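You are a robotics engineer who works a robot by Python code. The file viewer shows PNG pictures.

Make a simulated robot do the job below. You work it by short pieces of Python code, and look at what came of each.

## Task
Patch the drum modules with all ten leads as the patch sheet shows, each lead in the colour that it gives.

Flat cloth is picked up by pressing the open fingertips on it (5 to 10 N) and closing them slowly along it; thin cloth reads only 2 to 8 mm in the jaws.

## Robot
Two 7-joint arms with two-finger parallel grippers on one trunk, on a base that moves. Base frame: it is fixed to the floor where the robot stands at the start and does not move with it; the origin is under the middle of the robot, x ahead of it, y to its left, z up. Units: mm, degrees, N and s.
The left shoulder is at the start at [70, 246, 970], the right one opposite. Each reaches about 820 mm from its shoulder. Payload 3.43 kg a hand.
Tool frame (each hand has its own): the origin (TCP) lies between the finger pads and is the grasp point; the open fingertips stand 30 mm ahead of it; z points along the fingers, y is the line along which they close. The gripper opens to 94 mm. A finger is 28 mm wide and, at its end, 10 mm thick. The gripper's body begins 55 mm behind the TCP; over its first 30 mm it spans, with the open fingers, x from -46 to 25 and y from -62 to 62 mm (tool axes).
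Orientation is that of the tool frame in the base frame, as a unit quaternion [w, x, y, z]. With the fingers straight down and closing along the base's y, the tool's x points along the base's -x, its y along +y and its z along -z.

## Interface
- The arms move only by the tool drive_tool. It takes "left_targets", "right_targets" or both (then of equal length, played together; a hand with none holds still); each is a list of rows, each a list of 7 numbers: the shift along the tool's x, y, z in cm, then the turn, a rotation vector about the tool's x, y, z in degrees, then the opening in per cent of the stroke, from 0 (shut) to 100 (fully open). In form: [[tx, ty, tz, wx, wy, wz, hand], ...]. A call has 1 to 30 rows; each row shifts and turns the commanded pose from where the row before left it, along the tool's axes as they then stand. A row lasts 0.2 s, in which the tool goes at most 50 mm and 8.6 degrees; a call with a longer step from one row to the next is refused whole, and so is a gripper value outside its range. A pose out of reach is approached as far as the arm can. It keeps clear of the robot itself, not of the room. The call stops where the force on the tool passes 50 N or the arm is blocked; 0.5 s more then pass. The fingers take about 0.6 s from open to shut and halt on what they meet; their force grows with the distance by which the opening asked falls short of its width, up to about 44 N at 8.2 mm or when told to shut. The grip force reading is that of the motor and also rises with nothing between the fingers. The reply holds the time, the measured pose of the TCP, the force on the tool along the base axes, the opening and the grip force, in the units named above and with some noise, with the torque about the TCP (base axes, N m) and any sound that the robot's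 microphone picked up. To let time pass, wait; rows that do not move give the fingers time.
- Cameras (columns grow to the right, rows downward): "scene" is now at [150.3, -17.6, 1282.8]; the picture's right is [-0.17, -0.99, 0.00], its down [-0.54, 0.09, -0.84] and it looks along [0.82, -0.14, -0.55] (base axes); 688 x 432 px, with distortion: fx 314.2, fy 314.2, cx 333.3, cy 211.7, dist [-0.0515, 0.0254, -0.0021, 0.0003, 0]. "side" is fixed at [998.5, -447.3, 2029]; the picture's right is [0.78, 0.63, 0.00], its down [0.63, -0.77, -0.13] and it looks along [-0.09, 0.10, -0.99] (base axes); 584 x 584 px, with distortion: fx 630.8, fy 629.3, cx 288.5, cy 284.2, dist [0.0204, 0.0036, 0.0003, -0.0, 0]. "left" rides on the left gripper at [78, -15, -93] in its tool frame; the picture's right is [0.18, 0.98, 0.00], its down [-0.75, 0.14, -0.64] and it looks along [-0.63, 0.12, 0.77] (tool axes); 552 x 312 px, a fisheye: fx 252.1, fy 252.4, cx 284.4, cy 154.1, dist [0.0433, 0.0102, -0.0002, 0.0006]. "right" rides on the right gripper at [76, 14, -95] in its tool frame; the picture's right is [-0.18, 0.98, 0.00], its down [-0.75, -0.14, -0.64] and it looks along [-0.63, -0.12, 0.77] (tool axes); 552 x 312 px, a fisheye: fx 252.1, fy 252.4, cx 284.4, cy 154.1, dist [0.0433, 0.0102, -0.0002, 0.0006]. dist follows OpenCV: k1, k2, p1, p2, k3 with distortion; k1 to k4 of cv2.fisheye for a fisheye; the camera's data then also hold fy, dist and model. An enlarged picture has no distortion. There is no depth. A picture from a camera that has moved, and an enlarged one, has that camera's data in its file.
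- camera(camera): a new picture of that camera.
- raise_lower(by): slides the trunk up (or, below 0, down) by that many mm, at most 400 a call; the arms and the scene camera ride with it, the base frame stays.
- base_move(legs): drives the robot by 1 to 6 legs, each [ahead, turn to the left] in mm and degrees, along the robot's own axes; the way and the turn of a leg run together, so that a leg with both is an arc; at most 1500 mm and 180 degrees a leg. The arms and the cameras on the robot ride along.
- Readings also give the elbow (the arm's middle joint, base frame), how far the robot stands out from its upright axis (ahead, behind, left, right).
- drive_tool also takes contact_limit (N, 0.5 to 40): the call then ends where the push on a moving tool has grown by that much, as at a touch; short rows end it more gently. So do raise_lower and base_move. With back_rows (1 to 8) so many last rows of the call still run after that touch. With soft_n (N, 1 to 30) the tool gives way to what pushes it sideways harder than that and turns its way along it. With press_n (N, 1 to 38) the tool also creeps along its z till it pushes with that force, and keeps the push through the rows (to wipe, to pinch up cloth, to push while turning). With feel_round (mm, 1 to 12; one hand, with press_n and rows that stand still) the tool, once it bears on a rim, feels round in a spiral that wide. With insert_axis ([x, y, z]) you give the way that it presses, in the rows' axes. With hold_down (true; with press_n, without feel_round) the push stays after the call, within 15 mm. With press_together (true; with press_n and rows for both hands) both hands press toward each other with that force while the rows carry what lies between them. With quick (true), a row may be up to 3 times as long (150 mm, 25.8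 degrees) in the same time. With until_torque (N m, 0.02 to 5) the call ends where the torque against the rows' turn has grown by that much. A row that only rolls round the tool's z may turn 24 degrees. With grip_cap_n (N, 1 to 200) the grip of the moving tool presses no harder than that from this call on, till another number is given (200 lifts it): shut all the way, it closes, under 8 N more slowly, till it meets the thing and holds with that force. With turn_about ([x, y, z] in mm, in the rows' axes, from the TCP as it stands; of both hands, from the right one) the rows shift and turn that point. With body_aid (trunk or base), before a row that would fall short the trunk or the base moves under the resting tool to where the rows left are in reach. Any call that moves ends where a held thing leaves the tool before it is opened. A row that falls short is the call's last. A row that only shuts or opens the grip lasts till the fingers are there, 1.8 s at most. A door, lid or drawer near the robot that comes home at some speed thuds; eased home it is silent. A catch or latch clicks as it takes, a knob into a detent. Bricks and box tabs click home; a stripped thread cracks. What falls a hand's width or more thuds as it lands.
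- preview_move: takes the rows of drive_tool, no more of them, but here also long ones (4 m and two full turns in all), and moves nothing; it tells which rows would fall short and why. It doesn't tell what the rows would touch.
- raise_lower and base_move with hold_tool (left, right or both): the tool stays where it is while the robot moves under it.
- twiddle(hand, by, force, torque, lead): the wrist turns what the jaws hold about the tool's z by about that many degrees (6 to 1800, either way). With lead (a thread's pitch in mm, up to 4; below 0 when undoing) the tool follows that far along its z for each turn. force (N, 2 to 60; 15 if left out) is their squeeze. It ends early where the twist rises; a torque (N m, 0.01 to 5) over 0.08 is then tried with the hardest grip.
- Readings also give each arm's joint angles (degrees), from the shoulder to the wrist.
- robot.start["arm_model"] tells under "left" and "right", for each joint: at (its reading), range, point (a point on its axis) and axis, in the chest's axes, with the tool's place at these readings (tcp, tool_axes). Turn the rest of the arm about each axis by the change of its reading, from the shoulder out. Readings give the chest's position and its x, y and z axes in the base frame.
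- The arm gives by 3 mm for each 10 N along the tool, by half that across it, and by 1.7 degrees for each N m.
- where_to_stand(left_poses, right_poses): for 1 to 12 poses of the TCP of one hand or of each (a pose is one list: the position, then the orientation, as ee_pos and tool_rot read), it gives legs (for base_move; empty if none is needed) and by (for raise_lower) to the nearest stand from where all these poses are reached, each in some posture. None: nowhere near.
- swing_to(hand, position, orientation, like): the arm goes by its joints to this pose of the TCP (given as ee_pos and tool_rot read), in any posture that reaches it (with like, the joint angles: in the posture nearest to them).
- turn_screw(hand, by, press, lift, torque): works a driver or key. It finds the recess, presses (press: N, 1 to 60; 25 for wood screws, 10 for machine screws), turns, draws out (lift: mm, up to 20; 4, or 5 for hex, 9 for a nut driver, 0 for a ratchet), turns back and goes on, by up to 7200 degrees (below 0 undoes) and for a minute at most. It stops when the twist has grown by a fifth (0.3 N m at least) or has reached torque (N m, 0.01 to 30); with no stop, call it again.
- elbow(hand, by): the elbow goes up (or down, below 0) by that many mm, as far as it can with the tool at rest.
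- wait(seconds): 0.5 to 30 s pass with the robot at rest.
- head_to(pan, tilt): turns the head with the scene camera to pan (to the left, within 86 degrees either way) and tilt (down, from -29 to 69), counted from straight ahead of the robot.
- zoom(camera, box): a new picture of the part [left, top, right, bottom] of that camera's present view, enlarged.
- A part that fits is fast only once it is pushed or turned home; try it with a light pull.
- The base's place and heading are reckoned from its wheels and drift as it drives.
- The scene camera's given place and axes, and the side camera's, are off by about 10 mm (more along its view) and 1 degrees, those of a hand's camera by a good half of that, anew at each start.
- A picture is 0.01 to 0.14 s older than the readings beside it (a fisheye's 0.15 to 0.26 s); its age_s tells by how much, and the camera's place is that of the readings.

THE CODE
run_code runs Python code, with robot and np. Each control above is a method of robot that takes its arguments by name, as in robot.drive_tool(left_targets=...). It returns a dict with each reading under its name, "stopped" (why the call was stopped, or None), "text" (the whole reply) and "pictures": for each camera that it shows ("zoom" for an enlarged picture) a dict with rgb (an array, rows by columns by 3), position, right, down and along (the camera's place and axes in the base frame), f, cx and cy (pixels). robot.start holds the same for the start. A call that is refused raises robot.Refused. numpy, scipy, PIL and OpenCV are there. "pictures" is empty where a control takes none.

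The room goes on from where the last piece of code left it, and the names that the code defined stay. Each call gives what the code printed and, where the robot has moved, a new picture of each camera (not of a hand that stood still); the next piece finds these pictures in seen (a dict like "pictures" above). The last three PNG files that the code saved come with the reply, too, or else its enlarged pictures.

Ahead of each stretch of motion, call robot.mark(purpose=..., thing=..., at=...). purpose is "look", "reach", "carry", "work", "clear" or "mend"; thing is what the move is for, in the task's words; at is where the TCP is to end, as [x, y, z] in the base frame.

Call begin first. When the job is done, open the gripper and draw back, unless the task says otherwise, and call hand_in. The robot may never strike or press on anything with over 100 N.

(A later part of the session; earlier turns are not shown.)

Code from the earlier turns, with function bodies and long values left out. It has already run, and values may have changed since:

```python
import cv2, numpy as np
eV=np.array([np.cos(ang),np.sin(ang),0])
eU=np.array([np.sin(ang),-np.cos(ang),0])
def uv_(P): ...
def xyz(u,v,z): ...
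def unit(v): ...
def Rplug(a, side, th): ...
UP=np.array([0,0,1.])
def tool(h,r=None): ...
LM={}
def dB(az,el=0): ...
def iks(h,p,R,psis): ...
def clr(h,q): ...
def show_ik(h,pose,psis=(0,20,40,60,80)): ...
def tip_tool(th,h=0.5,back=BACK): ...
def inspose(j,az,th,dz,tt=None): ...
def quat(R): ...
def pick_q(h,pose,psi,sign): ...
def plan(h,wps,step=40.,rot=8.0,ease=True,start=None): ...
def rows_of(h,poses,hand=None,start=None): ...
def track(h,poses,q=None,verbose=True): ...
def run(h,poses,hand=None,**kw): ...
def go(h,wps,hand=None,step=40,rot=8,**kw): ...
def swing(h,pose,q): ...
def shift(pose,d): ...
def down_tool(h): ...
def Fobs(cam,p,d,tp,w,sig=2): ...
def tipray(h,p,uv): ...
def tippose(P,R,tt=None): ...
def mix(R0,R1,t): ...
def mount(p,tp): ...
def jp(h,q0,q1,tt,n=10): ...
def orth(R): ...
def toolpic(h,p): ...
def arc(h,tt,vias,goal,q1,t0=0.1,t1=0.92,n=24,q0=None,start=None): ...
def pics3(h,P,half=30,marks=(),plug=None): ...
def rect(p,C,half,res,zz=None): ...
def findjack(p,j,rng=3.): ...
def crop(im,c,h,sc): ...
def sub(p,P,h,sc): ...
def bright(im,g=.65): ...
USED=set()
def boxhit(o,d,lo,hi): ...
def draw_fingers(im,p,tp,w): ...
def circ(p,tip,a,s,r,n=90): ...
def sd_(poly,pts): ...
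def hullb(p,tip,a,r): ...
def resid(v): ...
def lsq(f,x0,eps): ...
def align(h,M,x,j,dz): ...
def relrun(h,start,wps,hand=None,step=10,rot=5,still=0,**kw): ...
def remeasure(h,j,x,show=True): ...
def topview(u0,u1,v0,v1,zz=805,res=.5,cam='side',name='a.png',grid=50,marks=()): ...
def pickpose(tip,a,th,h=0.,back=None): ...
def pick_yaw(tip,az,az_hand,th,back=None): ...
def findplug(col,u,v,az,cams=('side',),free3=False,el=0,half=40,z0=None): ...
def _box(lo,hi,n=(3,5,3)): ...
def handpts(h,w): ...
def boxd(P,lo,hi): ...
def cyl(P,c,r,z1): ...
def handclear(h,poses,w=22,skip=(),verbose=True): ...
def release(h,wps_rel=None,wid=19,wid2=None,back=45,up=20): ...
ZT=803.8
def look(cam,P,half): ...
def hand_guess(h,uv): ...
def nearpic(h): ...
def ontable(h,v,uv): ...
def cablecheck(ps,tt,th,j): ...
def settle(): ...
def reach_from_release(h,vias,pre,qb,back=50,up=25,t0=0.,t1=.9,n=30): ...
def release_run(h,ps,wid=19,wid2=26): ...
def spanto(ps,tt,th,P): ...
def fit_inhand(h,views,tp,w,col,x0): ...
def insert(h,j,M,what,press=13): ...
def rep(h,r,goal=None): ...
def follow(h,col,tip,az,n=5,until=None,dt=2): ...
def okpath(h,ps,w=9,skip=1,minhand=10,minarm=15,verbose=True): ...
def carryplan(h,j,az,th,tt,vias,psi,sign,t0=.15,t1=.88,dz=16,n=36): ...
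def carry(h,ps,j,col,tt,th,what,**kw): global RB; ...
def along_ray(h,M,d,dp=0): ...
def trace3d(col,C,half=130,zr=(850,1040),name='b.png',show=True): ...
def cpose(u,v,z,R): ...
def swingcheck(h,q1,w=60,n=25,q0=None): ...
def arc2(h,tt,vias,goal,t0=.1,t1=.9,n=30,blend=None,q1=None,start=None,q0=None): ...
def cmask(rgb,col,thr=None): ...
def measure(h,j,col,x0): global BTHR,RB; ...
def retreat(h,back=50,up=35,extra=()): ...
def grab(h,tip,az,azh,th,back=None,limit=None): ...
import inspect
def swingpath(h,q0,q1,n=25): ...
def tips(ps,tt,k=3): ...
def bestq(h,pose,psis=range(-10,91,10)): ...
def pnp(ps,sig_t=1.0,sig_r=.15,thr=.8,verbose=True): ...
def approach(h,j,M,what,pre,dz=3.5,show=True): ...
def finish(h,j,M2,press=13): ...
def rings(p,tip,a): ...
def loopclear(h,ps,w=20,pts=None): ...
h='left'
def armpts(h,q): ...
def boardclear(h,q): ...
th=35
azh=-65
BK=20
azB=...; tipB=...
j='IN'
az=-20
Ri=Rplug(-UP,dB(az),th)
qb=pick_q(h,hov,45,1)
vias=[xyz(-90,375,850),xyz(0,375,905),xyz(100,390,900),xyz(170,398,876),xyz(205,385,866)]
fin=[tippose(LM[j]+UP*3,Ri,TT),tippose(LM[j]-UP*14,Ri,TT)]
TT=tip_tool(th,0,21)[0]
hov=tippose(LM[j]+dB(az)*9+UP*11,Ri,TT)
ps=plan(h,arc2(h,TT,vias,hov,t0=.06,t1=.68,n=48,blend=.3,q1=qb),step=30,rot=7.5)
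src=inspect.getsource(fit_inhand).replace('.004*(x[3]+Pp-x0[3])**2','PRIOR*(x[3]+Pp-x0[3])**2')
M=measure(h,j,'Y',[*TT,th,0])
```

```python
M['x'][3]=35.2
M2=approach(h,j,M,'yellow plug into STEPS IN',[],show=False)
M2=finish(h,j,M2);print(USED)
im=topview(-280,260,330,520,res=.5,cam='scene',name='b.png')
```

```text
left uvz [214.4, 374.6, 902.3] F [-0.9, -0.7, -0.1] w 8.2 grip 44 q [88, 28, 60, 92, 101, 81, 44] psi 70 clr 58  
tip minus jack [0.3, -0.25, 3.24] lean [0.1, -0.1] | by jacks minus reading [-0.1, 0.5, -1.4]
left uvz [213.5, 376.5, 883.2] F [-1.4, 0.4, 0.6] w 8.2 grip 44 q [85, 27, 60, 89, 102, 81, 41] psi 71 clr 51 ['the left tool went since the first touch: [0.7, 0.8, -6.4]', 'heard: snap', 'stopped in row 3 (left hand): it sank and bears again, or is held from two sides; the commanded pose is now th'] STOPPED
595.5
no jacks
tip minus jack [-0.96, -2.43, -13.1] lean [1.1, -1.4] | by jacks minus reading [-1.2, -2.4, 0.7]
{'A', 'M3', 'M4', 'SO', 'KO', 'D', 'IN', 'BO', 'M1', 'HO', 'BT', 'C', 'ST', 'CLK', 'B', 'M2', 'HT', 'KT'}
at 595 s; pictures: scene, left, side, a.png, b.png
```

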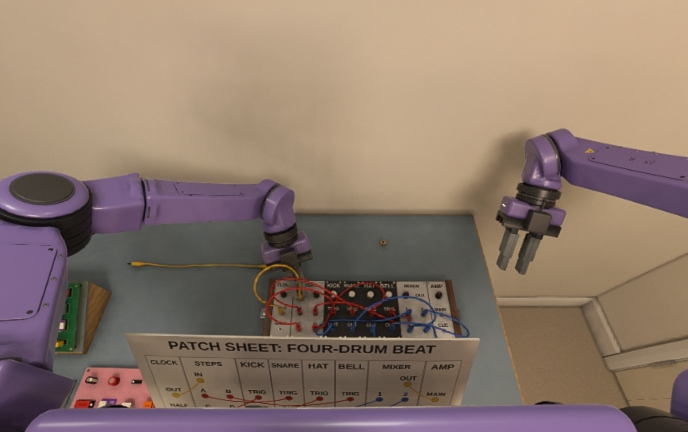

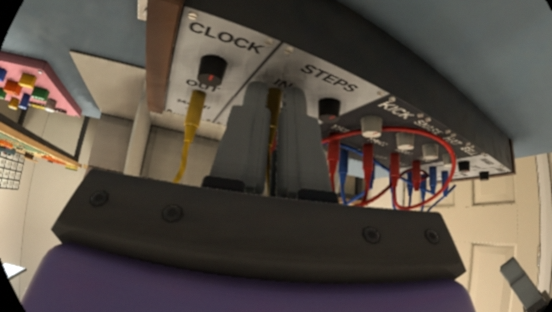

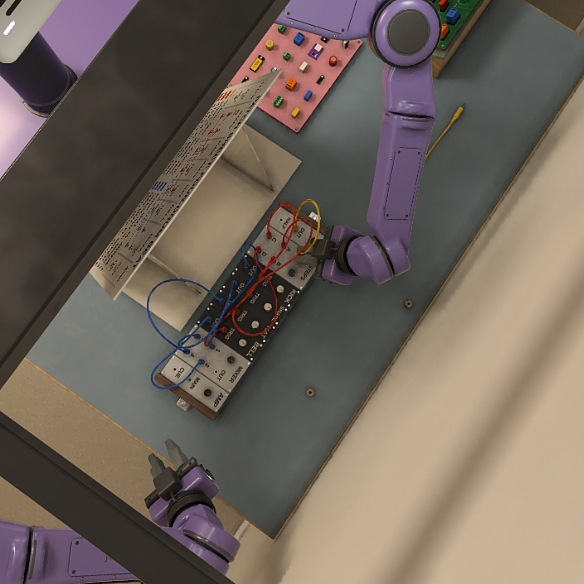

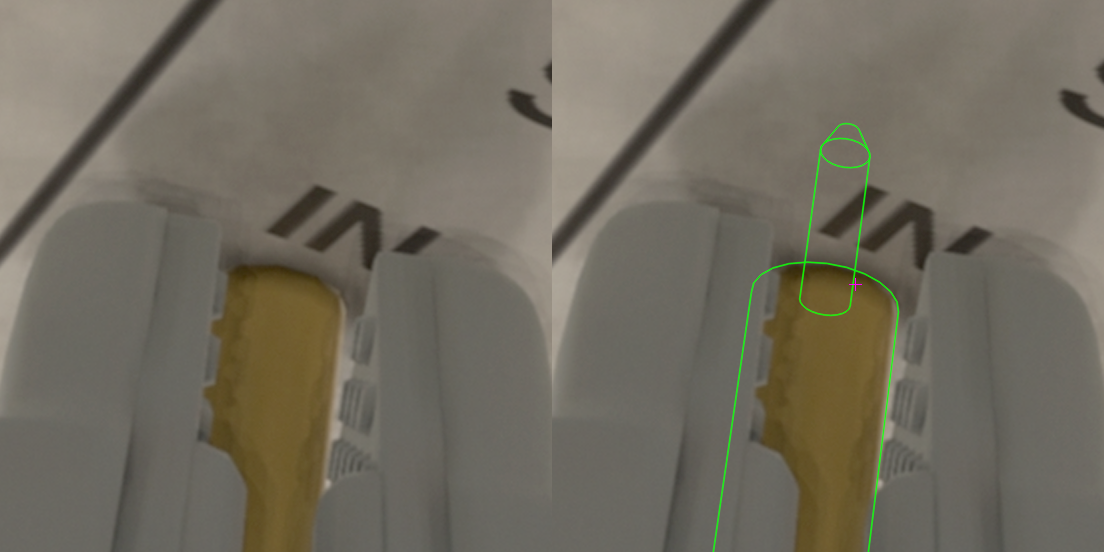

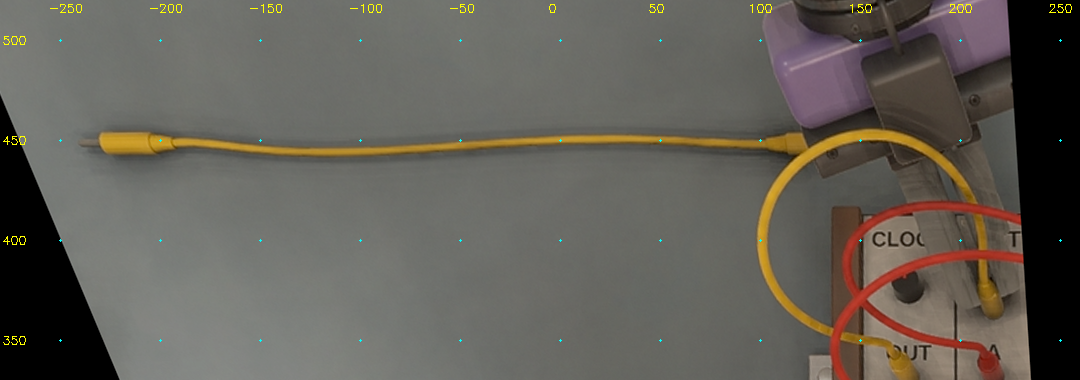

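```python
for jj in('MOUT','MAIN'):
    for th_ in(32,38):
        for a_ in(-20,-35,-50,-65):
            ip=inspose(jj,a_,th_,-14);o=[(ps_,q.round().astype(int).tolist(),round(clr(h,q))) for ps_,q in iks(h,*ip,[40,50,60]) if q[0]>0 and q[5]>0]
            print(jj,th_,a_,o,[x for x in handclear(h,[ip],9,verbose=False) if x[2]!='case' or x[1]!='fing'][:3])
```

```text
MOUT 32 -20 [] [(7, 'fing', 'knob', 0), (21, 'fing', 'M2', 0), (27, 'fing', 'M1', 0)]
MOUT 32 -35 [(50, [89, -22, 45, 57, 141, 62, 62], 38), (60, [85, -18, 52, 57, 129, 65, 66], 28)] [(1, 'fing', 'knob', 0), (17, 'fing', 'M2', 0), (26, 'fing', 'M1', 0)]
MOUT 32 -50 [(40, [97, -21, 39, 69, 160, 43, 73], 57), (50, [93, -16, 46, 69, 145, 45, 81], 47), (60, [88, -12, 52, 69, 130, 48, 87], 36)] [(0, 'fing', 'knob', 0), (14, 'fing', 'M2', 0), (22, 'fing', 'M1', 0)]
MOUT 32 -65 [(40, [100, -18, 40, 79, 163, 27, 92], 65), (50, [96, -13, 46, 79, 142, 29, 104], 54), (60, [90, -9, 52, 79, 124, 34, 113], 41)] [(0, 'fing', 'knob', 0), (12, 'fing', 'M2', 0), (20, 'fing', 'M1', 0)]
MOUT 38 -20 [] [(7, 'fing', 'knob', 0), (21, 'fing', 'M2', 0), (27, 'fing', 'M1', 0)]
MOUT 38 -35 [(50, [86, -21, 44, 52, 147, 66, 53], 31), (60, [82, -18, 51, 52, 135, 68, 57], 22)] [(1, 'fing', 'knob', 0), (17, 'fing', 'M2', 0), (27, 'fing', 'M1', 0)]
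MOUT 38 -50 [(50, [91, -15, 44, 67, 154, 47, 70], 42), (60, [86, -11, 51, 67, 140, 49, 77], 31)] [(0, 'fing', 'knob', 0), (14, 'fing', 'M2', 0), (22, 'fing', 'M1', 0)]
MOUT 38 -65 [(50, [94, -11, 44, 79, 158, 28, 88], 50), (60, [89, -7, 51, 79, 138, 31, 100], 37)] [(0, 'fing', 'knob', 0), (12, 'fing', 'M2', 0), (20, 'fing', 'M1', 0)]
MAIN 32 -20 [] [(3, 'fing', 'knob', 0), (14, 'fing', 'M2', 0)]
MAIN 32 -35 [] [(3, 'fing', 'knob', 0), (11, 'fing', 'M2', 0)]
MAIN 32 -50 [(60, [87, -19, 52, 67, 130, 46, 92], 34)] [(1, 'fing', 'M2', 0), (8, 'fing', 'knob', 0), (27, 'fing', 'M1', 0)]
MAIN 32 -65 [(50, [95, -20, 46, 77, 141, 27, 112], 53), (60, [90, -16, 52, 77, 122, 32, 121], 40)] [(0, 'fing', 'M2', 0), (15, 'fing', 'knob', 0), (21, 'fing', 'M1', 0)]
MAIN 38 -20 [] [(2, 'fing', 'knob', 0), (13, 'fing', 'M2', 0)]
MAIN 38 -35 [] [(2, 'fing', 'knob', 0), (12, 'fing', 'M2', 0)]
MAIN 38 -50 [(50, [90, -22, 44, 66, 156, 43, 75], 41), (60, [86, -18, 51, 66, 141, 46, 82], 30)] [(2, 'fing', 'M2', 0), (6, 'fing', 'knob', 0), (25, 'fing', 'M1', 0)]
MAIN 38 -65 [(50, [94, -18, 45, 77, 158, 24, 95], 49), (60, [89, -14, 51, 77, 136, 27, 108], 37)] [(0, 'fing', 'M2', 0), (13, 'cam', 'knob', 0), (15, 'fing', 'knob', 0)]
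at 595 s; pictures: none, as the robot has not moved
```

```python
p,R=tool(h)
psr=plan(h,[(p-R[:,2]*25+dB(az)*3,R),(p-R[:,2]*50+dB(az)*14,R),(p-R[:,2]*60+dB(az)*22+UP*8,R)],step=32);qr=track(h,psr,verbose=False);handclear(h,psr,18,skip=('IN',));print(qr.round())
th=31;BK=21.5
tipA=xyz(151,448.5,ZT);azA=90.
pk=pick_yaw(tipA,azA,90,th,BK);handclear(h,[pk],24);show_ik(h,pk,(60,70,80))
LOOPS=np.array([[178,345,928],[190,366,935],[215,372,935],[255,358,932],[135,350,950],[150,375,972],[190,382,972],[430,322,982],[400,316,970],[480,315,955],[402,350,890]],float)
for d,psi in((UP*80+eV*15,68),(UP*70+eV*25-eU*10,68)):
    via=shift(pk,d);q2=pick_q(h,via,psi,1);print(q2.round());swingcheck(h,q2,24,q0=qr);loopclear(h,swingpath(h,qr,q2));qp=track(h,plan(h,[shift(pk,UP*22),pk],start=via),q=q2,verbose=False)
TTs=tip_tool(th,0,BK)[0]
Ri=Rplug(-UP,dB(-66),th);hov=tippose(LM['MOUT']+UP*16,Ri,TTs)
for pt in(20,40):
    a1=dB(90,-pt);s1=unit(np.cross(np.cross(a1,UP),a1));R1=Rplug(a1,s1,th);pose1=tippose(xyz(480,512,1000),R1,TTs)
    ps1=plan(h,arc2(h,TTs,[xyz(165,458,850),xyz(270,498,945)],pose1,t0=.1,t1=1,n=24,start=pk,q0=qp),step=40,start=pk);q1=track(h,ps1,q=qp);handclear(h,ps1[1:],9);loopclear(h,ps1,9)
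```

```text
rows 4 worst clearance 46 max joint step 4
hand clearance (mm, part, thing, row): [(9, 'fing', 'knob', 0), (13, 'fing', 'case', 0), (29, 'wrist', 'wall', 3)]
[ 91.  27.  60.  81. 104.  92.  31.]
hand clearance (mm, part, thing, row): [(16, 'body', 'table', 0), (29, 'fing', 'case', 0)]
  psi 60 [71, 51, 58, 79, 9, -54, 66] clear 39
  psi 60 [71, 51, 58, 79, 160, 54, -143] clear 39
  psi 70 [61, 54, 74, 79, -4, -56, 74] clear 39
  psi 70 [61, 54, 74, 79, 146, 56, -135] clear 39
  psi 80 [49, 55, 90, 79, -16, -59, 82] clear 39
  psi 80 [49, 55, 90, 79, 132, 59, -129] clear 39
[  79.   59.   63.   89.  148.   55. -128.]
swing: arm clr 46 hand [(25, 'cam', 'wall', 10), (29, 'wrist', 'wall', 0)] tcp [[193, 431, 939], [186, 431, 932], [177, 433, 927], [164, 439, 923], [147, 446, 918], [125, 455, 914], [97, 464, 908]]
loop gaps [52, 33, 34, 62, 68, 47, 42, 233, 207, 277, 193]
rows 4 worst clearance 39 max joint step 5
[  76.   57.   65.   84.  147.   58. -130.]
swing: arm clr 46 hand [(20, 'cam', 'wall', 10), (29, 'wrist', 'wall', 0)] tcp [[193, 431, 939], [186, 433, 932], [177, 437, 925], [163, 445, 919], [144, 454, 913], [118, 464, 906], [87, 474, 898]]
loop gaps [52, 33, 36, 62, 71, 50, 42, 233, 207, 277, 193]
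rows 3 worst clearance 39 max joint step 5
   ([101, 452, 847], 68, [67, 54, 68, 82, 149, 54, -134], 3, 58)
   ([139, 472, 912], 71, [80, 55, 64, 92, 144, 48, -117], 9, 88)
   ([197, 493, 962], 69, [92, 47, 59, 96, 142, 42, -100], 8, 86)
   ([266, 505, 997], 65, [100, 35, 56, 95, 140, 37, -83], 8, 79)
   ([340, 511, 1023], 59, [106, 20, 55, 90, 140, 35, -71], 7, 73)
   ([417, 512, 1038], 54, [107, 6, 56, 80, 141, 37, -63], 7, 71)
   ([437, 512, 1040], 53, [107, 2, 55, 77, 142, 37, -62], 4, 72)
rows 12 worst clearance 58 max joint step 9
hand clearance (mm, part, thing, row): []
loop gaps [103, 94, 98, 124, 69, 53, 66, 162, 168, 193, 185]
   ([101, 452, 846], 68, [67, 54, 68, 82, 149, 54, -134], 3, 57)
   ([136, 470, 910], 69, [83, 54, 61, 93, 142, 46, -114], 11, 89)
   ([189, 489, 960], 65, [98, 45, 52, 98, 139, 40, -93], 10, 90)
   ([254, 502, 998], 56, [110, 29, 48, 97, 136, 37, -75], 9, 82)
   ([324, 509, 1026], 47, [116, 12, 47, 90, 136, 42, -62], 8, 75)
   ([397, 512, 1044], 41, [117, -3, 49, 77, 136, 50, -57], 8, 71)
   ([453, 512, 1052], 38, [115, -15, 49, 63, 135, 58, -57], 5, 72)
   ([453, 512, 1052], 38, [115, -15, 49, 63, 135, 58, -57], 5, 72)
rows 13 worst clearance 57 max joint step 11
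hand clearance (mm, part, thing, row): []
loop gaps [102, 95, 96, 123, 67, 51, 67, 174, 184, 196, 190]
at 595 s; pictures: none, as the robot has not moved
```

```python
via=shift(pk,UP*80+eV*12);q2=pick_q(h,via,68,1)
robot.mark(purpose='clear',thing='yellow plug in STEPS IN',at=psr[-1][0].round().tolist())
r=release_run(h,psr,wid=18,wid2=26)
if not r['stopped']:
    robot.mark(purpose='reach',thing='yellow lead MIXER OUT - AMP MAIN, first plug',at=pk[0].round().tolist())
    r=swing(h,via,q2)
    r=go(h,[shift(pk,UP*22)],hand=26,step=32);settle()
    tipB,azB,_=findplug('Y',*uv_(tipA)[:2],azA,cams=(h,))
```

```text
left uvz [193.4, 430.1, 938.7] F [0.9, -0.9, -0.5] w 24.0 grip 0 q [91, 27, 61, 82, 104, 93, 31] psi 68 clr 46 err [0.3, -0.8, -0.4] 0.2deg  
left uvz [97.3, 460.4, 907.8] F [-0.5, 1.0, 0.6] w 24.0 grip 0 q [77, 60, 65, 90, 146, 55, -127] psi 69 clr 94 err [0.3, -0.1, -0.2] 0.3deg  
left uvz [96.6, 447.8, 851.1] F [-0.7, 0.3, -0.6] w 24.0 grip 0 q [65, 56, 71, 83, 146, 55, -134] psi 69 clr 62 err [-0.4, -0.7, 1.1] 0.5deg  
plug Y tip [153.1, 447.1, 803.8] az 89.4 el 0.0 misfit 0.033
at 602 s; pictures: scene, left, side, a.png
```

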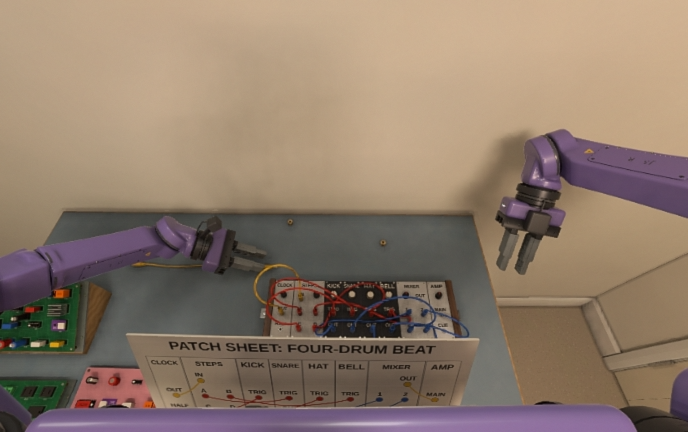

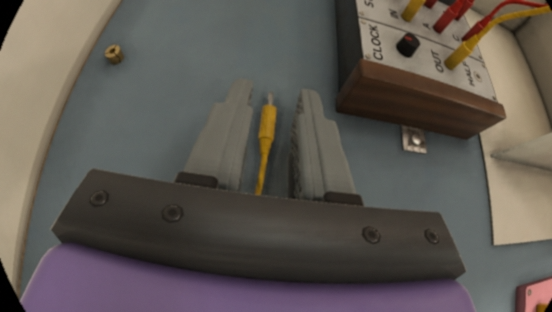

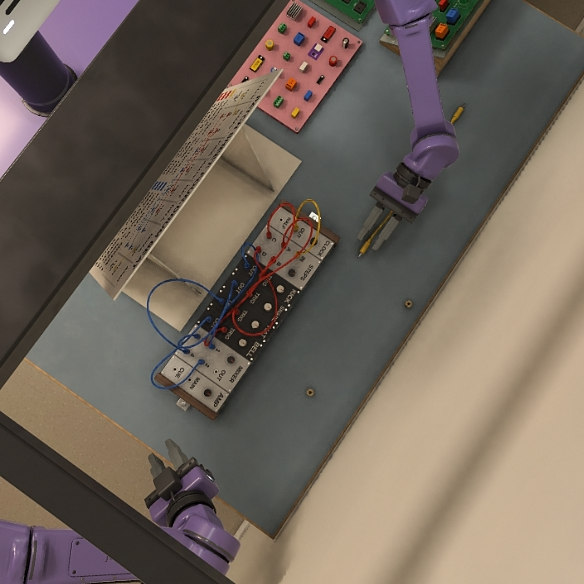

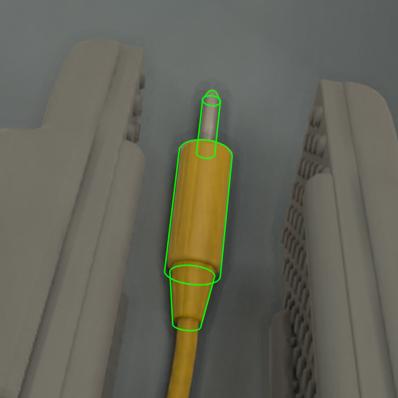

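```python
TT=grab(h,tipB,azB,azB,th,back=BK);print(TT)
j='MOUT';az=-66
Ri=Rplug(-UP,dB(az),th);hov=tippose(LM[j]+dB(az)*5+UP*17,Ri,TT);qb=pick_q(h,hov,52,1);print(qb.round())
a1=dB(90,-20);s1=unit(np.cross(np.cross(a1,UP),a1));R1=Rplug(a1,s1,th);pose1=tippose(xyz(480,510,1000),R1,TT)
ps1=plan(h,arc2(h,TT,[xyz(167,458,850),xyz(270,497,945)],pose1,t0=.1,t1=1,n=24),step=34);okpath(h,ps1,skip=1);q1=track(h,ps1,verbose=False)
for P2,w2 in((xyz(490,400,935),1),):
    pose2=tippose(P2,Ri,TT);q2=pick_q(h,pose2,50,1);sp=swingpath(h,q1,q2);print(q1.round(),q2.round());swingcheck(h,q2,9,q0=q1);print(tips(sp,TT));spanto(sp,TT,th,xyz(300,505,804));loopclear(h,sp,9)
for bl in(None,.5,1):
    ps2=plan(h,arc2(h,TT,[xyz(490,455,975),xyz(492,400,925)],hov,t0=.05,t1=.8,n=36,blend=bl,q1=qb,start=pose1,q0=q1),step=34,start=pose1);track(h,ps2+[shift(hov,-UP*31)],q=q1);handclear(h,ps2,9);spanto(ps2,TT,th,xyz(300,505,804));loopclear(h,ps2,9)
```

```text
hand clearance (mm, part, thing, row): [(16, 'body', 'table', 0), (26, 'fing', 'case', 0)]
left uvz [98.9, 448.4, 828.1] F [0.3, 0.2, 0.8] w 24.0 grip 0 q [61, 54, 74, 80, 146, 55, -134] psi 70 clr 40  
left uvz [99.1, 449.6, 827.0] F [-1.0, -0.7, 3.8] w 8.7 grip 44 q [61, 54, 74, 79, 146, 55, -135] psi 70 clr 38  
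corner [116.7 447.  800.4] grip 43.6
[ 8.56968816  0.         57.8542488 ]
[100.  -9.  50.  85. 134.  32. 114.]
OK rows 14 arm clr 54 limit margin 20 (joint,row) (5, 0) step 9 end q [100, 6, 65, 78, 121, 42, -53] psi 66 hand []
rows 14 worst clearance 54 max joint step 9
[100.   6.  65.  78. 121.  42. -53.] [107.  -8.  54.  80. 139.  44. 105.]
swing: arm clr 64 hand [(28, 'cam', 'wall', 9)] tcp [[437, 510, 1040], [446, 492, 1032], [454, 474, 1024], [460, 457, 1015], [465, 440, 1007], [468, 424, 998], [469, 409, 989]]
[[480, 510, 1000], [486, 497, 993], [491, 485, 985], [493, 472, 977], [495, 458, 968], [494, 444, 959], [493, 430, 951], [492, 415, 942], [490, 400, 935]]
cable span [252, 251, 253, 255, 258, 262, 267, 271, 275, 278, 280, 282, 282, 282]
loop gaps [190, 168, 146, 126, 215, 185, 148, 71, 79, 72, 103]
   ([440, 497, 1036], 64, [102, 6, 64, 81, 121, 40, -47], 5, 67)
   ([450, 460, 1025], 52, [110, 0, 56, 87, 127, 32, -7], 9, 82)
   ([458, 437, 1015], 43, [116, -6, 51, 88, 137, 31, 22], 7, 91)
   ([466, 420, 1003], 37, [118, -12, 48, 86, 148, 33, 46], 5, 94)
   ([470, 406, 985], 33, [117, -16, 44, 83, 161, 35, 65], 6, 93)
   ([470, 390, 956], 37, [111, -15, 44, 82, 161, 35, 93], 7, 84)
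   ([465, 364, 886], 40, [102, -17, 41, 81, 160, 26, 96], 5, 67)
rows 24 worst clearance 67 max joint step 11
hand clearance (mm, part, thing, row): [(21, 'fing', 'knob', 22), (22, 'fing', 'M2', 22), (24, 'fing', 'M1', 22)]
cable span [250, 251, 254, 259, 265, 270, 275, 278, 278, 276, 271, 262, 262]
loop gaps [142, 123, 98, 70, 176, 156, 115, 11, 13, 39, 48]
   ([440, 497, 1035], 64, [101, 6, 64, 81, 121, 40, -48], 5, 66)
   ([449, 462, 1024], 54, [109, 1, 57, 86, 131, 33, -13], 9, 79)
   ([456, 439, 1014], 48, [112, -3, 53, 87, 138, 33, 17], 7, 86)
   ([463, 422, 1001], 42, [114, -9, 49, 86, 148, 34, 42], 6, 89)
   ([468, 407, 984], 36, [115, -14, 45, 83, 161, 35, 64], 5, 91)
   ([470, 390, 956], 37, [111, -15, 44, 83, 162, 35, 93], 9, 84)
   ([465, 364, 886], 40, [102, -17, 41, 81, 160, 26, 96], 5, 67)
rows 24 worst clearance 66 max joint step 9
hand clearance (mm, part, thing, row): [(21, 'fing', 'knob', 22), (22, 'fing', 'M2', 22), (24, 'fing', 'M1', 22)]
cable span [250, 250, 253, 258, 263, 268, 273, 276, 277, 275, 271, 262, 262]
loop gaps [142, 123, 98, 70, 176, 156, 115, 11, 13, 39, 48]
   ([440, 497, 1035], 64, [101, 6, 64, 81, 122, 40, -48], 4, 66)
   ([448, 464, 1023], 58, [105, 3, 59, 84, 129, 36, -17], 7, 73)
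   ([454, 442, 1013], 52, [108, -1, 55, 85, 138, 35, 11], 7, 79)
   ([461, 424, 1000], 46, [111, -5, 51, 85, 148, 35, 38], 6, 83)
   ([467, 408, 983], 40, [112, -11, 47, 84, 158, 35, 63], 6, 86)
   ([470, 390, 956], 37, [111, -15, 44, 83, 162, 35, 92], 8, 84)
   ([465, 364, 886], 40, [102, -17, 41, 81, 160, 26, 96], 5, 67)
rows 24 worst clearance 66 max joint step 9
hand clearance (mm, part, thing, row): [(21, 'fing', 'knob', 22), (22, 'fing', 'M2', 22), (24, 'fing', 'M1', 22)]
cable span [250, 249, 252, 256, 261, 266, 270, 273, 275, 274, 271, 262, 262]
loop gaps [142, 123, 98, 70, 176, 156, 115, 11, 13, 39, 48]
at 606 s; pictures: scene, left, side, a.png
```

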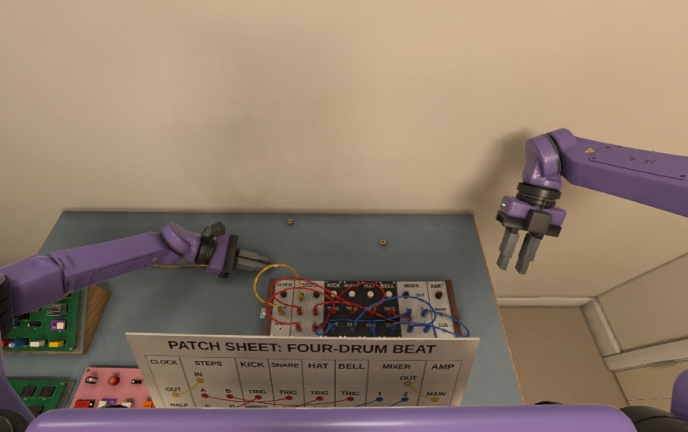

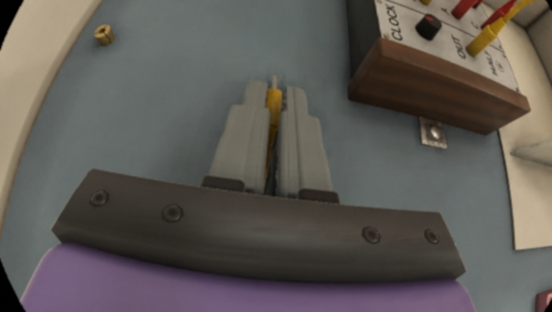

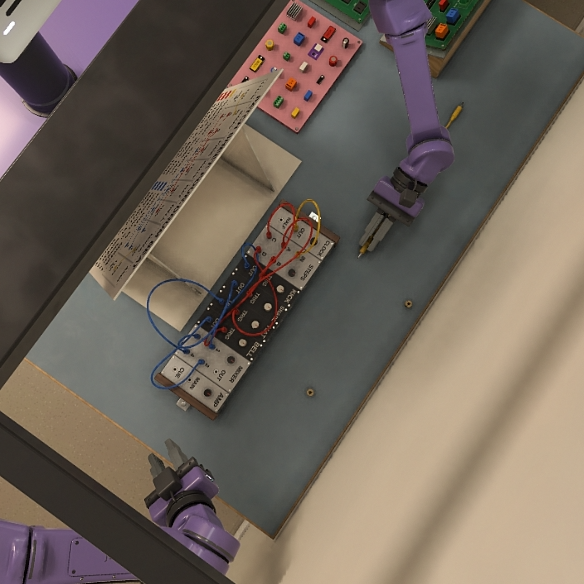

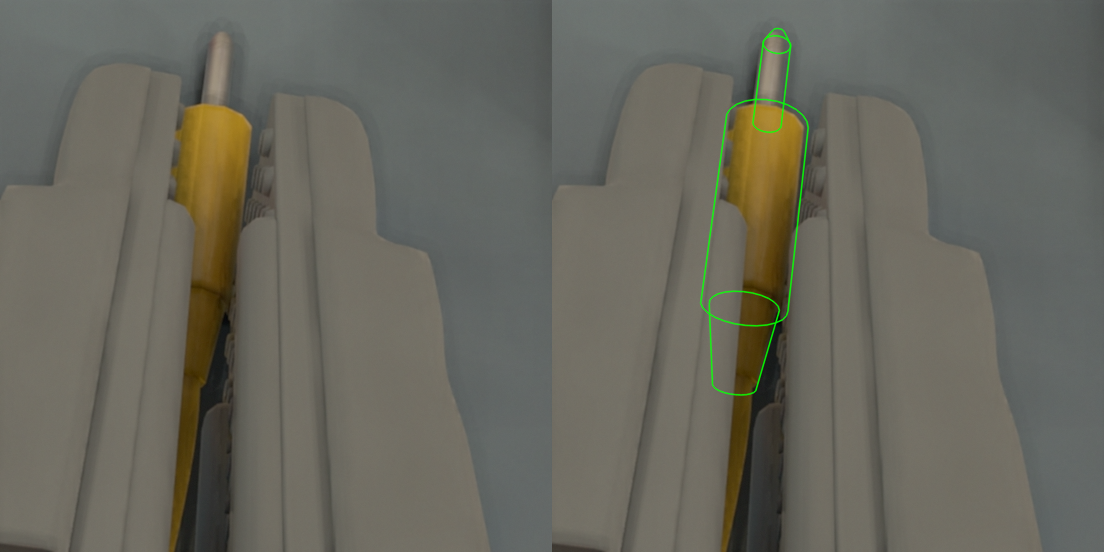

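```python
robot.mark(purpose='carry',thing='yellow lead MIXER OUT - AMP MAIN, first plug',at=(hov[0]-UP*31).round().tolist())
r=run(h,ps1)
im=topview(120,560,400,610,res=.5,cam='scene',name='a.png');im=topview(120,560,400,610,res=.5,cam='side',name='b.png')
```

```text
left uvz [437.7, 508.5, 1039.0] F [-0.4, 0.3, -0.2] w 8.7 grip 44 q [103, 5, 62, 78, 127, 40, -54] psi 62 clr 68 err [0.8, -1.5, -0.6] 0.2deg
at 609 s; pictures: scene, left, side, a.png, b.png
```

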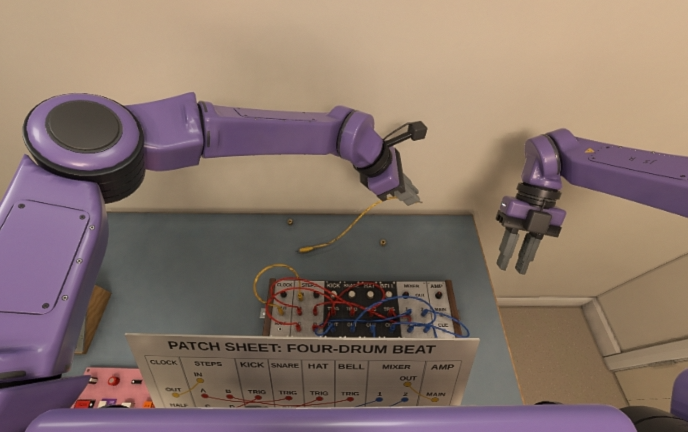

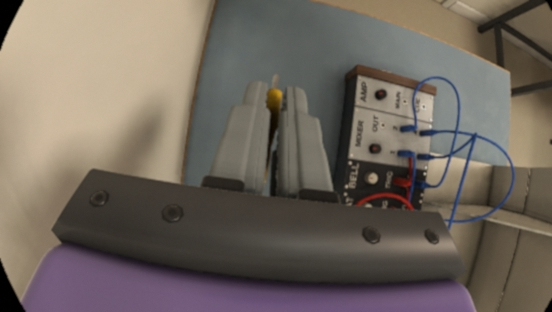

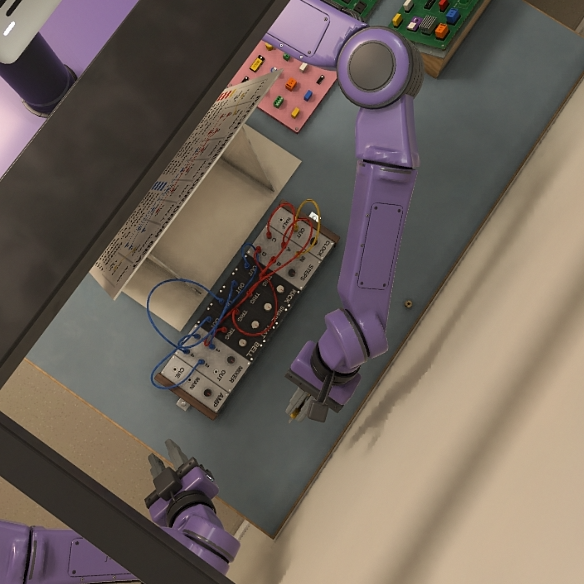

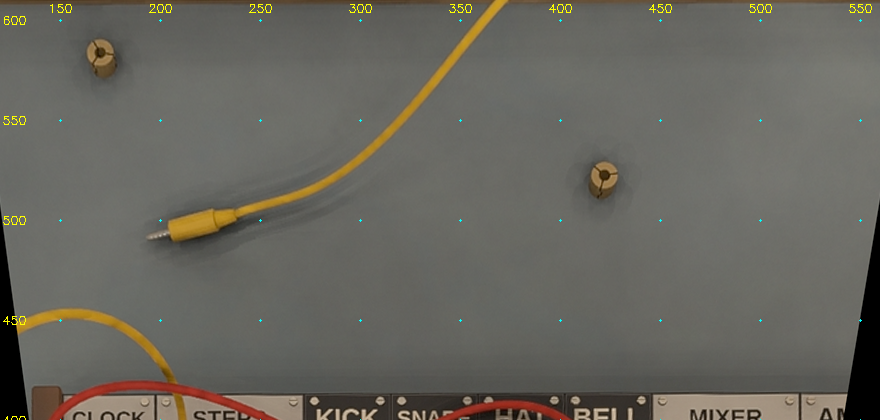

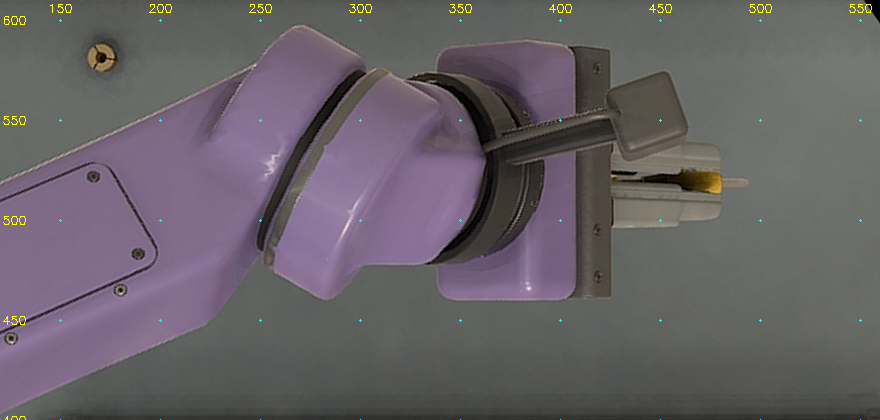

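```python
pose1=tippose(xyz(520,512,1015),R1,TT);ps1=plan(h,[pose1],step=25);okpath(h,ps1,skip=0);q1=track(h,ps1,verbose=False)
for P2,psi in((xyz(488,392,905),52),(xyz(486,385,895),55)):
    pose2=tippose(P2,Ri,TT);q2=pick_q(h,pose2,psi,1);sp=swingpath(h,q1,q2);print(q1.round(),q2.round());swingcheck(h,q2,9,q0=q1);print(tips(sp,TT));spanto(sp,TT,th,xyz(298,508,804));loopclear(h,sp,9)
    track(h,plan(h,[hov,shift(hov,-UP*31)],start=pose2,step=20),q=q2)
HR=tool('right');PR=HR[0]+np.vstack(list(handpts('right',25).values()))@HR[1].T
print('gap to right hand',min(np.linalg.norm((p_+np.vstack(list(handpts('left',9).values()))@R_.T)[:,None]-PR[None],axis=2).min() for p_,R_ in sp))
```

```text
OK rows 3 arm clr 68 limit margin 21 (joint,row) (2, 2) step 4 end q [102, -2, 64, 71, 127, 43, -54] psi 62 hand []
rows 3 worst clearance 68 max joint step 4
[102.  -2.  64.  71. 127.  43. -54.] [103.  -8.  53.  81. 136.  41. 107.]
swing: arm clr 68 hand [(28, 'cam', 'wall', 8)] tcp [[477, 512, 1055], [479, 493, 1038], [480, 475, 1022], [479, 456, 1005], [476, 437, 990], [472, 419, 974], [467, 401, 959]]
[[520, 512, 1015], [521, 499, 1001], [519, 486, 987], [517, 472, 973], [513, 458, 958], [508, 443, 944], [501, 426, 930], [495, 409, 917], [488, 392, 905]]
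cable span [288, 283, 279, 276, 274, 274, 274, 274, 274, 273, 272, 271, 268, 268]
loop gaps [174, 152, 129, 106, 200, 171, 133, 45, 56, 63, 81]
   ([467, 393, 954], 52, [103, -8, 53, 82, 135, 39, 109], 2, 69)
   ([466, 379, 944], 52, [103, -8, 52, 84, 134, 36, 111], 3, 68)
   ([466, 368, 930], 52, [101, -9, 51, 86, 133, 33, 114], 3, 66)
   ([465, 364, 913], 52, [100, -10, 50, 85, 134, 32, 113], 2, 62)
   ([465, 364, 895], 52, [97, -11, 48, 83, 135, 30, 112], 2, 57)
   ([465, 364, 886], 52, [96, -11, 48, 81, 135, 30, 111], 1, 54)
   ([465, 364, 886], 52, [96, -11, 48, 81, 135, 30, 111], 1, 54)
rows 6 worst clearance 54 max joint step 3
[102.  -2.  64.  71. 127.  43. -54.] [101.  -7.  54.  82. 131.  40. 110.]
swing: arm clr 64 hand [(29, 'cam', 'wall', 8)] tcp [[477, 512, 1055], [478, 493, 1036], [478, 474, 1017], [477, 454, 999], [474, 434, 982], [470, 414, 965], [465, 394, 949]]
[[520, 512, 1015], [520, 499, 1000], [518, 486, 984], [515, 471, 968], [511, 456, 952], [506, 440, 936], [499, 422, 922], [493, 404, 908], [486, 385, 895]]
cable span [288, 281, 277, 273, 271, 270, 269, 269, 269, 268, 268, 267, 265, 265]
loop gaps [166, 144, 121, 96, 192, 165, 126, 34, 46, 56, 72]
   ([465, 386, 944], 55, [101, -7, 54, 83, 130, 38, 112], 2, 64)
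   ([465, 371, 932], 55, [100, -7, 53, 85, 129, 35, 115], 3, 63)
   ([465, 364, 915], 55, [98, -8, 52, 85, 128, 33, 116], 2, 59)
   ([465, 364, 895], 55, [96, -9, 50, 83, 129, 32, 115], 2, 53)
   ([465, 364, 886], 55, [94, -10, 49, 81, 130, 31, 114], 1, 50)
   ([465, 364, 886], 55, [94, -10, 49, 81, 130, 31, 114], 1, 50)
rows 5 worst clearance 50 max joint step 3
gap to right hand 86.96478572830527
at 609 s; pictures: none, as the robot has not moved
```

```python
pose2=tippose(xyz(487,387,897),Ri,TT);q2=pick_q(h,pose2,53,1)
r=run(h,ps1)
if not r['stopped']:
    r=swing(h,pose2,q2)
    ps=plan(h,[tippose(xyz(486,365,878),Ri,TT),hov],step=22)
    M=carry(h,ps,j,'Y',TT,th,'yellow lead MIXER OUT - AMP MAIN, first plug',skip=0)
```

```text
left uvz [474.8, 511.7, 1054.2] F [0.1, -0.2, 0.2] w 8.7 grip 44 q [102, -1, 64, 71, 127, 43, -53] psi 62 clr 68 err [-2.2, -0.3, -0.4] 0.2deg  
Traceback (most recent call last):
  File "code222", line 5, in <module>
    r=swing(h,pose2,q2)
  File "code24", line 53, in swing
    r=upd(robot.swing_to(hand=h,position=[float(x) for x in pose[0]],orientation=quat(pose[1]),like=[float(x) for x in q]));rep(h,r,pose);return r
          ~~~~~~~~~~~~~~^^^^^^^^^^^^^^^^^^^^^^^^^^^^^^^^^^^^^^^^^^^^^^^^^^^^^^^^^^^^^^^^^^^^^^^^^^^^^^^^^^^^^^^^^^^^^^^^^^
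Refused: it found no way there; nothing moved
at 611 s; pictures: scene, left, side
```

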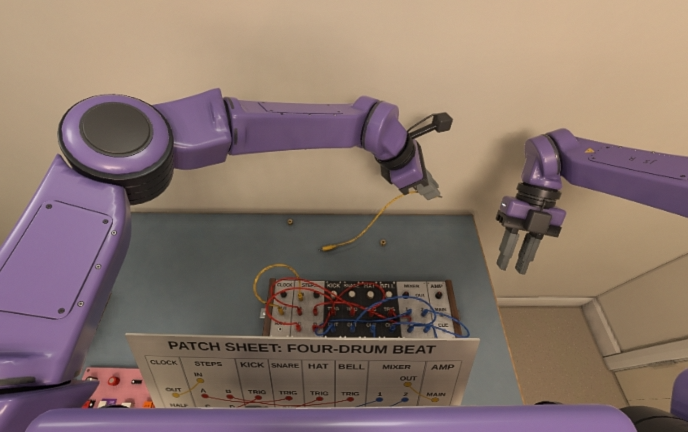

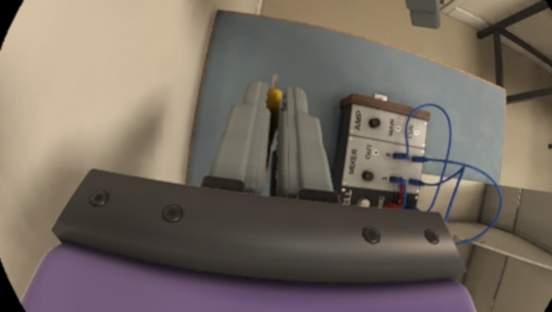

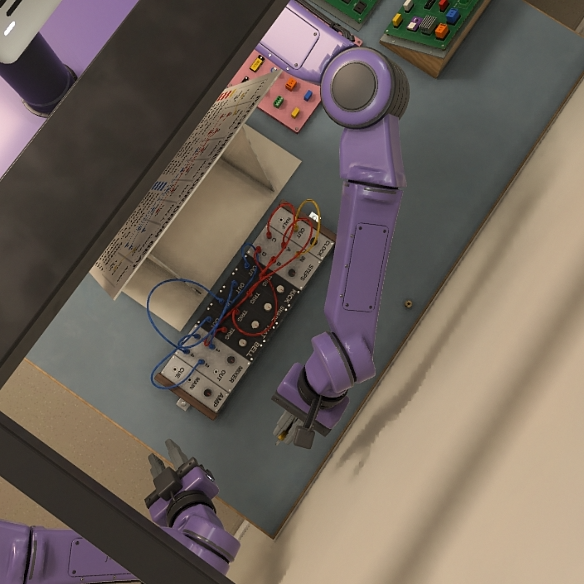

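```python
im=topview(120,560,400,610,res=.5,cam='scene',name='a.png')
qb=pick_q(h,hov,52,1)
for bl in(.5,1):
    ps=plan(h,arc2(h,TT,[xyz(511,456,955),xyz(488,390,900)],hov,t0=.02,t1=.8,n=36,blend=bl,q1=qb),step=30,rot=8.3);okpath(h,ps,skip=0);track(h,ps+[shift(hov,-UP*31)]);spanto(ps,TT,th,xyz(290,508,804));loopclear(h,ps,9)
print(len(ps))
pv=robot.preview_move(left_targets=rows_of(h,ps+[shift(hov,-UP*31)]));print(pv['text'][:600])
```

```text
NOT OK rows 22 arm clr 69 limit margin 0 (joint,row) (5, 19) step 9 end q [108, -17, 42, 85, 163, 27, 96] psi 38 hand [(21, 'fing', 'knob', 21), (22, 'fing', 'M2', 21), (24, 'fing', 'M1', 21)]
   ([474, 504, 1046], 60, [103, -1, 63, 73, 128, 41, -49], 4, 69)
   ([474, 479, 1024], 51, [108, -5, 55, 77, 137, 35, -24], 8, 78)
   ([476, 461, 1010], 45, [110, -8, 51, 79, 144, 33, -1], 8, 83)
   ([477, 445, 998], 41, [112, -11, 48, 79, 151, 33, 20], 7, 86)
   ([476, 430, 987], 36, [114, -14, 45, 80, 159, 34, 39], 6, 89)
   ([471, 416, 974], 35, [114, -15, 44, 81, 163, 35, 60], 7, 88)
   ([467, 400, 957], 36, [111, -15, 43, 82, 162, 35, 83], 7, 84)
   ([465, 364, 917], 38, [108, -17, 42, 85, 163, 27, 96], 2, 77)
   ([465, 364, 886], 39, [102, -18, 40, 81, 162, 26, 95], 5, 68)
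rows 23 worst clearance 68 max joint step 9
cable span [285, 274, 270, 271, 273, 275, 277, 277, 276, 273, 271, 271]
loop gaps [142, 123, 98, 70, 176, 156, 115, 8, 13, 39, 48]
NOT OK rows 22 arm clr 69 limit margin 0 (joint,row) (5, 19) step 8 end q [108, -17, 42, 85, 163, 27, 96] psi 38 hand [(21, 'fing', 'knob', 21), (22, 'fing', 'M2', 21), (24, 'fing', 'M1', 21)]
   ([474, 504, 1046], 60, [103, -1, 63, 73, 129, 41, -50], 4, 69)
   ([474, 481, 1023], 56, [104, -3, 58, 76, 134, 38, -26], 8, 72)
   ([474, 463, 1008], 51, [106, -5, 55, 78, 141, 36, -4], 7, 75)
   ([475, 447, 996], 47, [108, -8, 51, 78, 148, 36, 18], 7, 78)
   ([473, 432, 985], 42, [110, -10, 48, 79, 155, 35, 38], 7, 82)
   ([469, 417, 973], 38, [112, -13, 45, 81, 162, 35, 58], 7, 85)
   ([466, 400, 956], 38, [110, -14, 44, 82, 161, 35, 84], 8, 83)
   ([465, 364, 917], 38, [108, -17, 42, 85, 163, 27, 96], 2, 77)
   ([465, 364, 886], 39, [102, -18, 40, 81, 162, 26, 95], 5, 68)
rows 23 worst clearance 68 max joint step 8
cable span [284, 273, 269, 269, 271, 273, 275, 275, 274, 273, 271, 271]
loop gaps [142, 123, 98, 70, 176, 156, 115, 8, 13, 39, 48]
22
every row is in reach
at 611 s; pictures: scene, side, a.png
```

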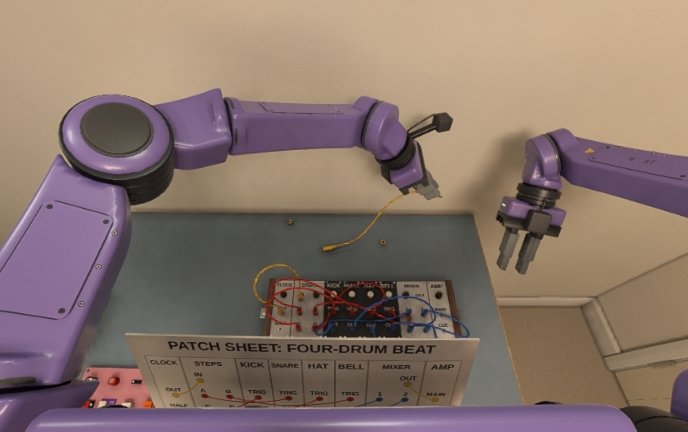

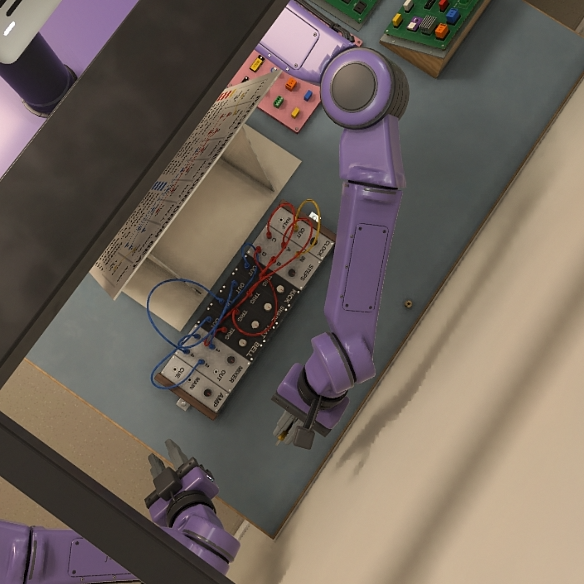

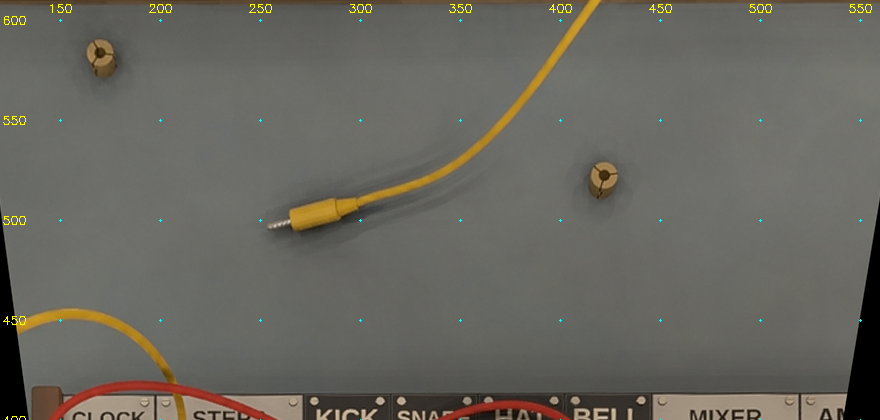

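```python
robot.mark(purpose='carry',thing='yellow lead MIXER OUT - AMP MAIN, first plug',at=(hov[0]-UP*31).round().tolist())
r=run(h,ps)
if not r['stopped'] and np.linalg.norm(tool(h)[0]-ps[-1][0])<8:
    settle();PRIOR=.03;M=measure(h,j,'Y',[*TT,th,0])
```

```text
left uvz [464.9, 365.5, 915.9] F [0.7, 0.2, 0.3] w 8.7 grip 44 q [100, -10, 50, 85, 134, 33, 113] psi 52 clr 61 err [-0.4, 1.4, -0.9] 0.6deg  
pnp ['MOUT', 'MOUT'] [0.86, -1.24, -0.3, -0.06, -0.04, -0.02] rms 0.43
no jacks
in hand: tip [7.7, 0.0, 58.6] pitch 31.0 yaw 0.4 score 30.7 free 7.3
tip minus jack (u,v,z) [-3.51, 3.87, 17.03] lean u,v deg [-0.2, 0.4] | tool by jacks minus reading [0.4, 0.9, 1.4]
at 618 s; pictures: scene, left, side, a.png
```

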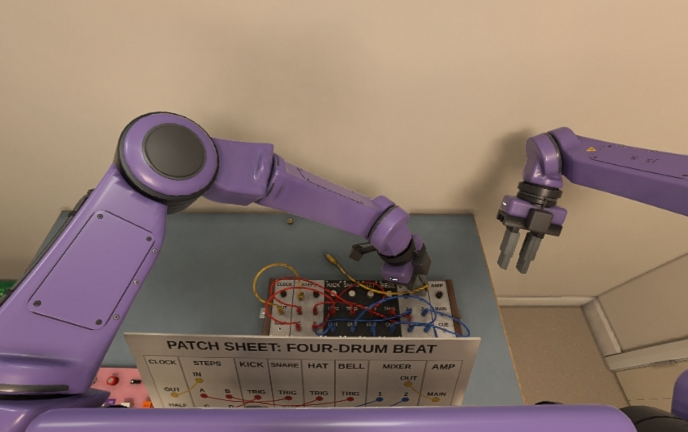

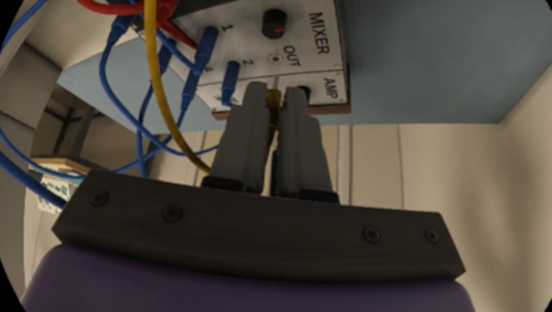

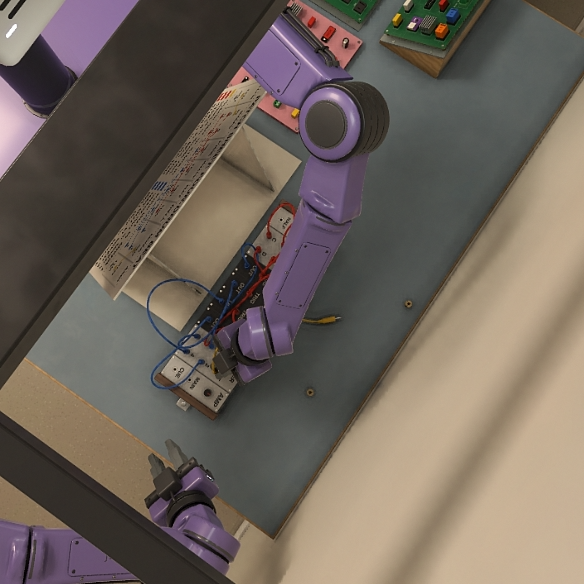

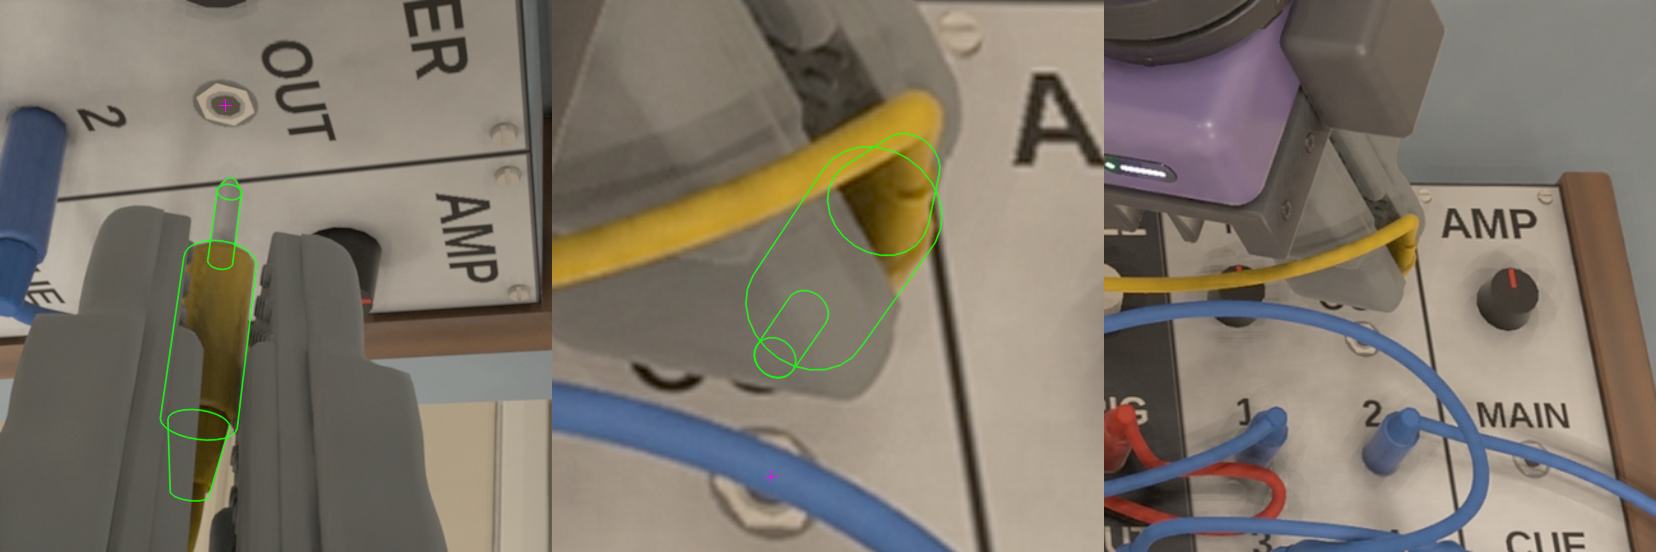

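```python
M2=approach(h,j,M,'yellow plug into MIXER OUT',[],show=True)
print(None if M2 is None else (M2['tip']-LM[j]).round(2))
```

```text
left uvz [470.3, 361.9, 904.8] F [0.5, 0.5, 0.3] w 8.7 grip 44 q [99, -11, 50, 83, 134, 32, 113] psi 52 clr 57  
tip minus jack [-0.94, 0.62, 5.22] lean [-0.1, 0.3] | by jacks minus reading [-2.1, 1.3, 0.5]
[0.54 0.99 5.22]
at 619 s; pictures: scene, left, side, a.png
```

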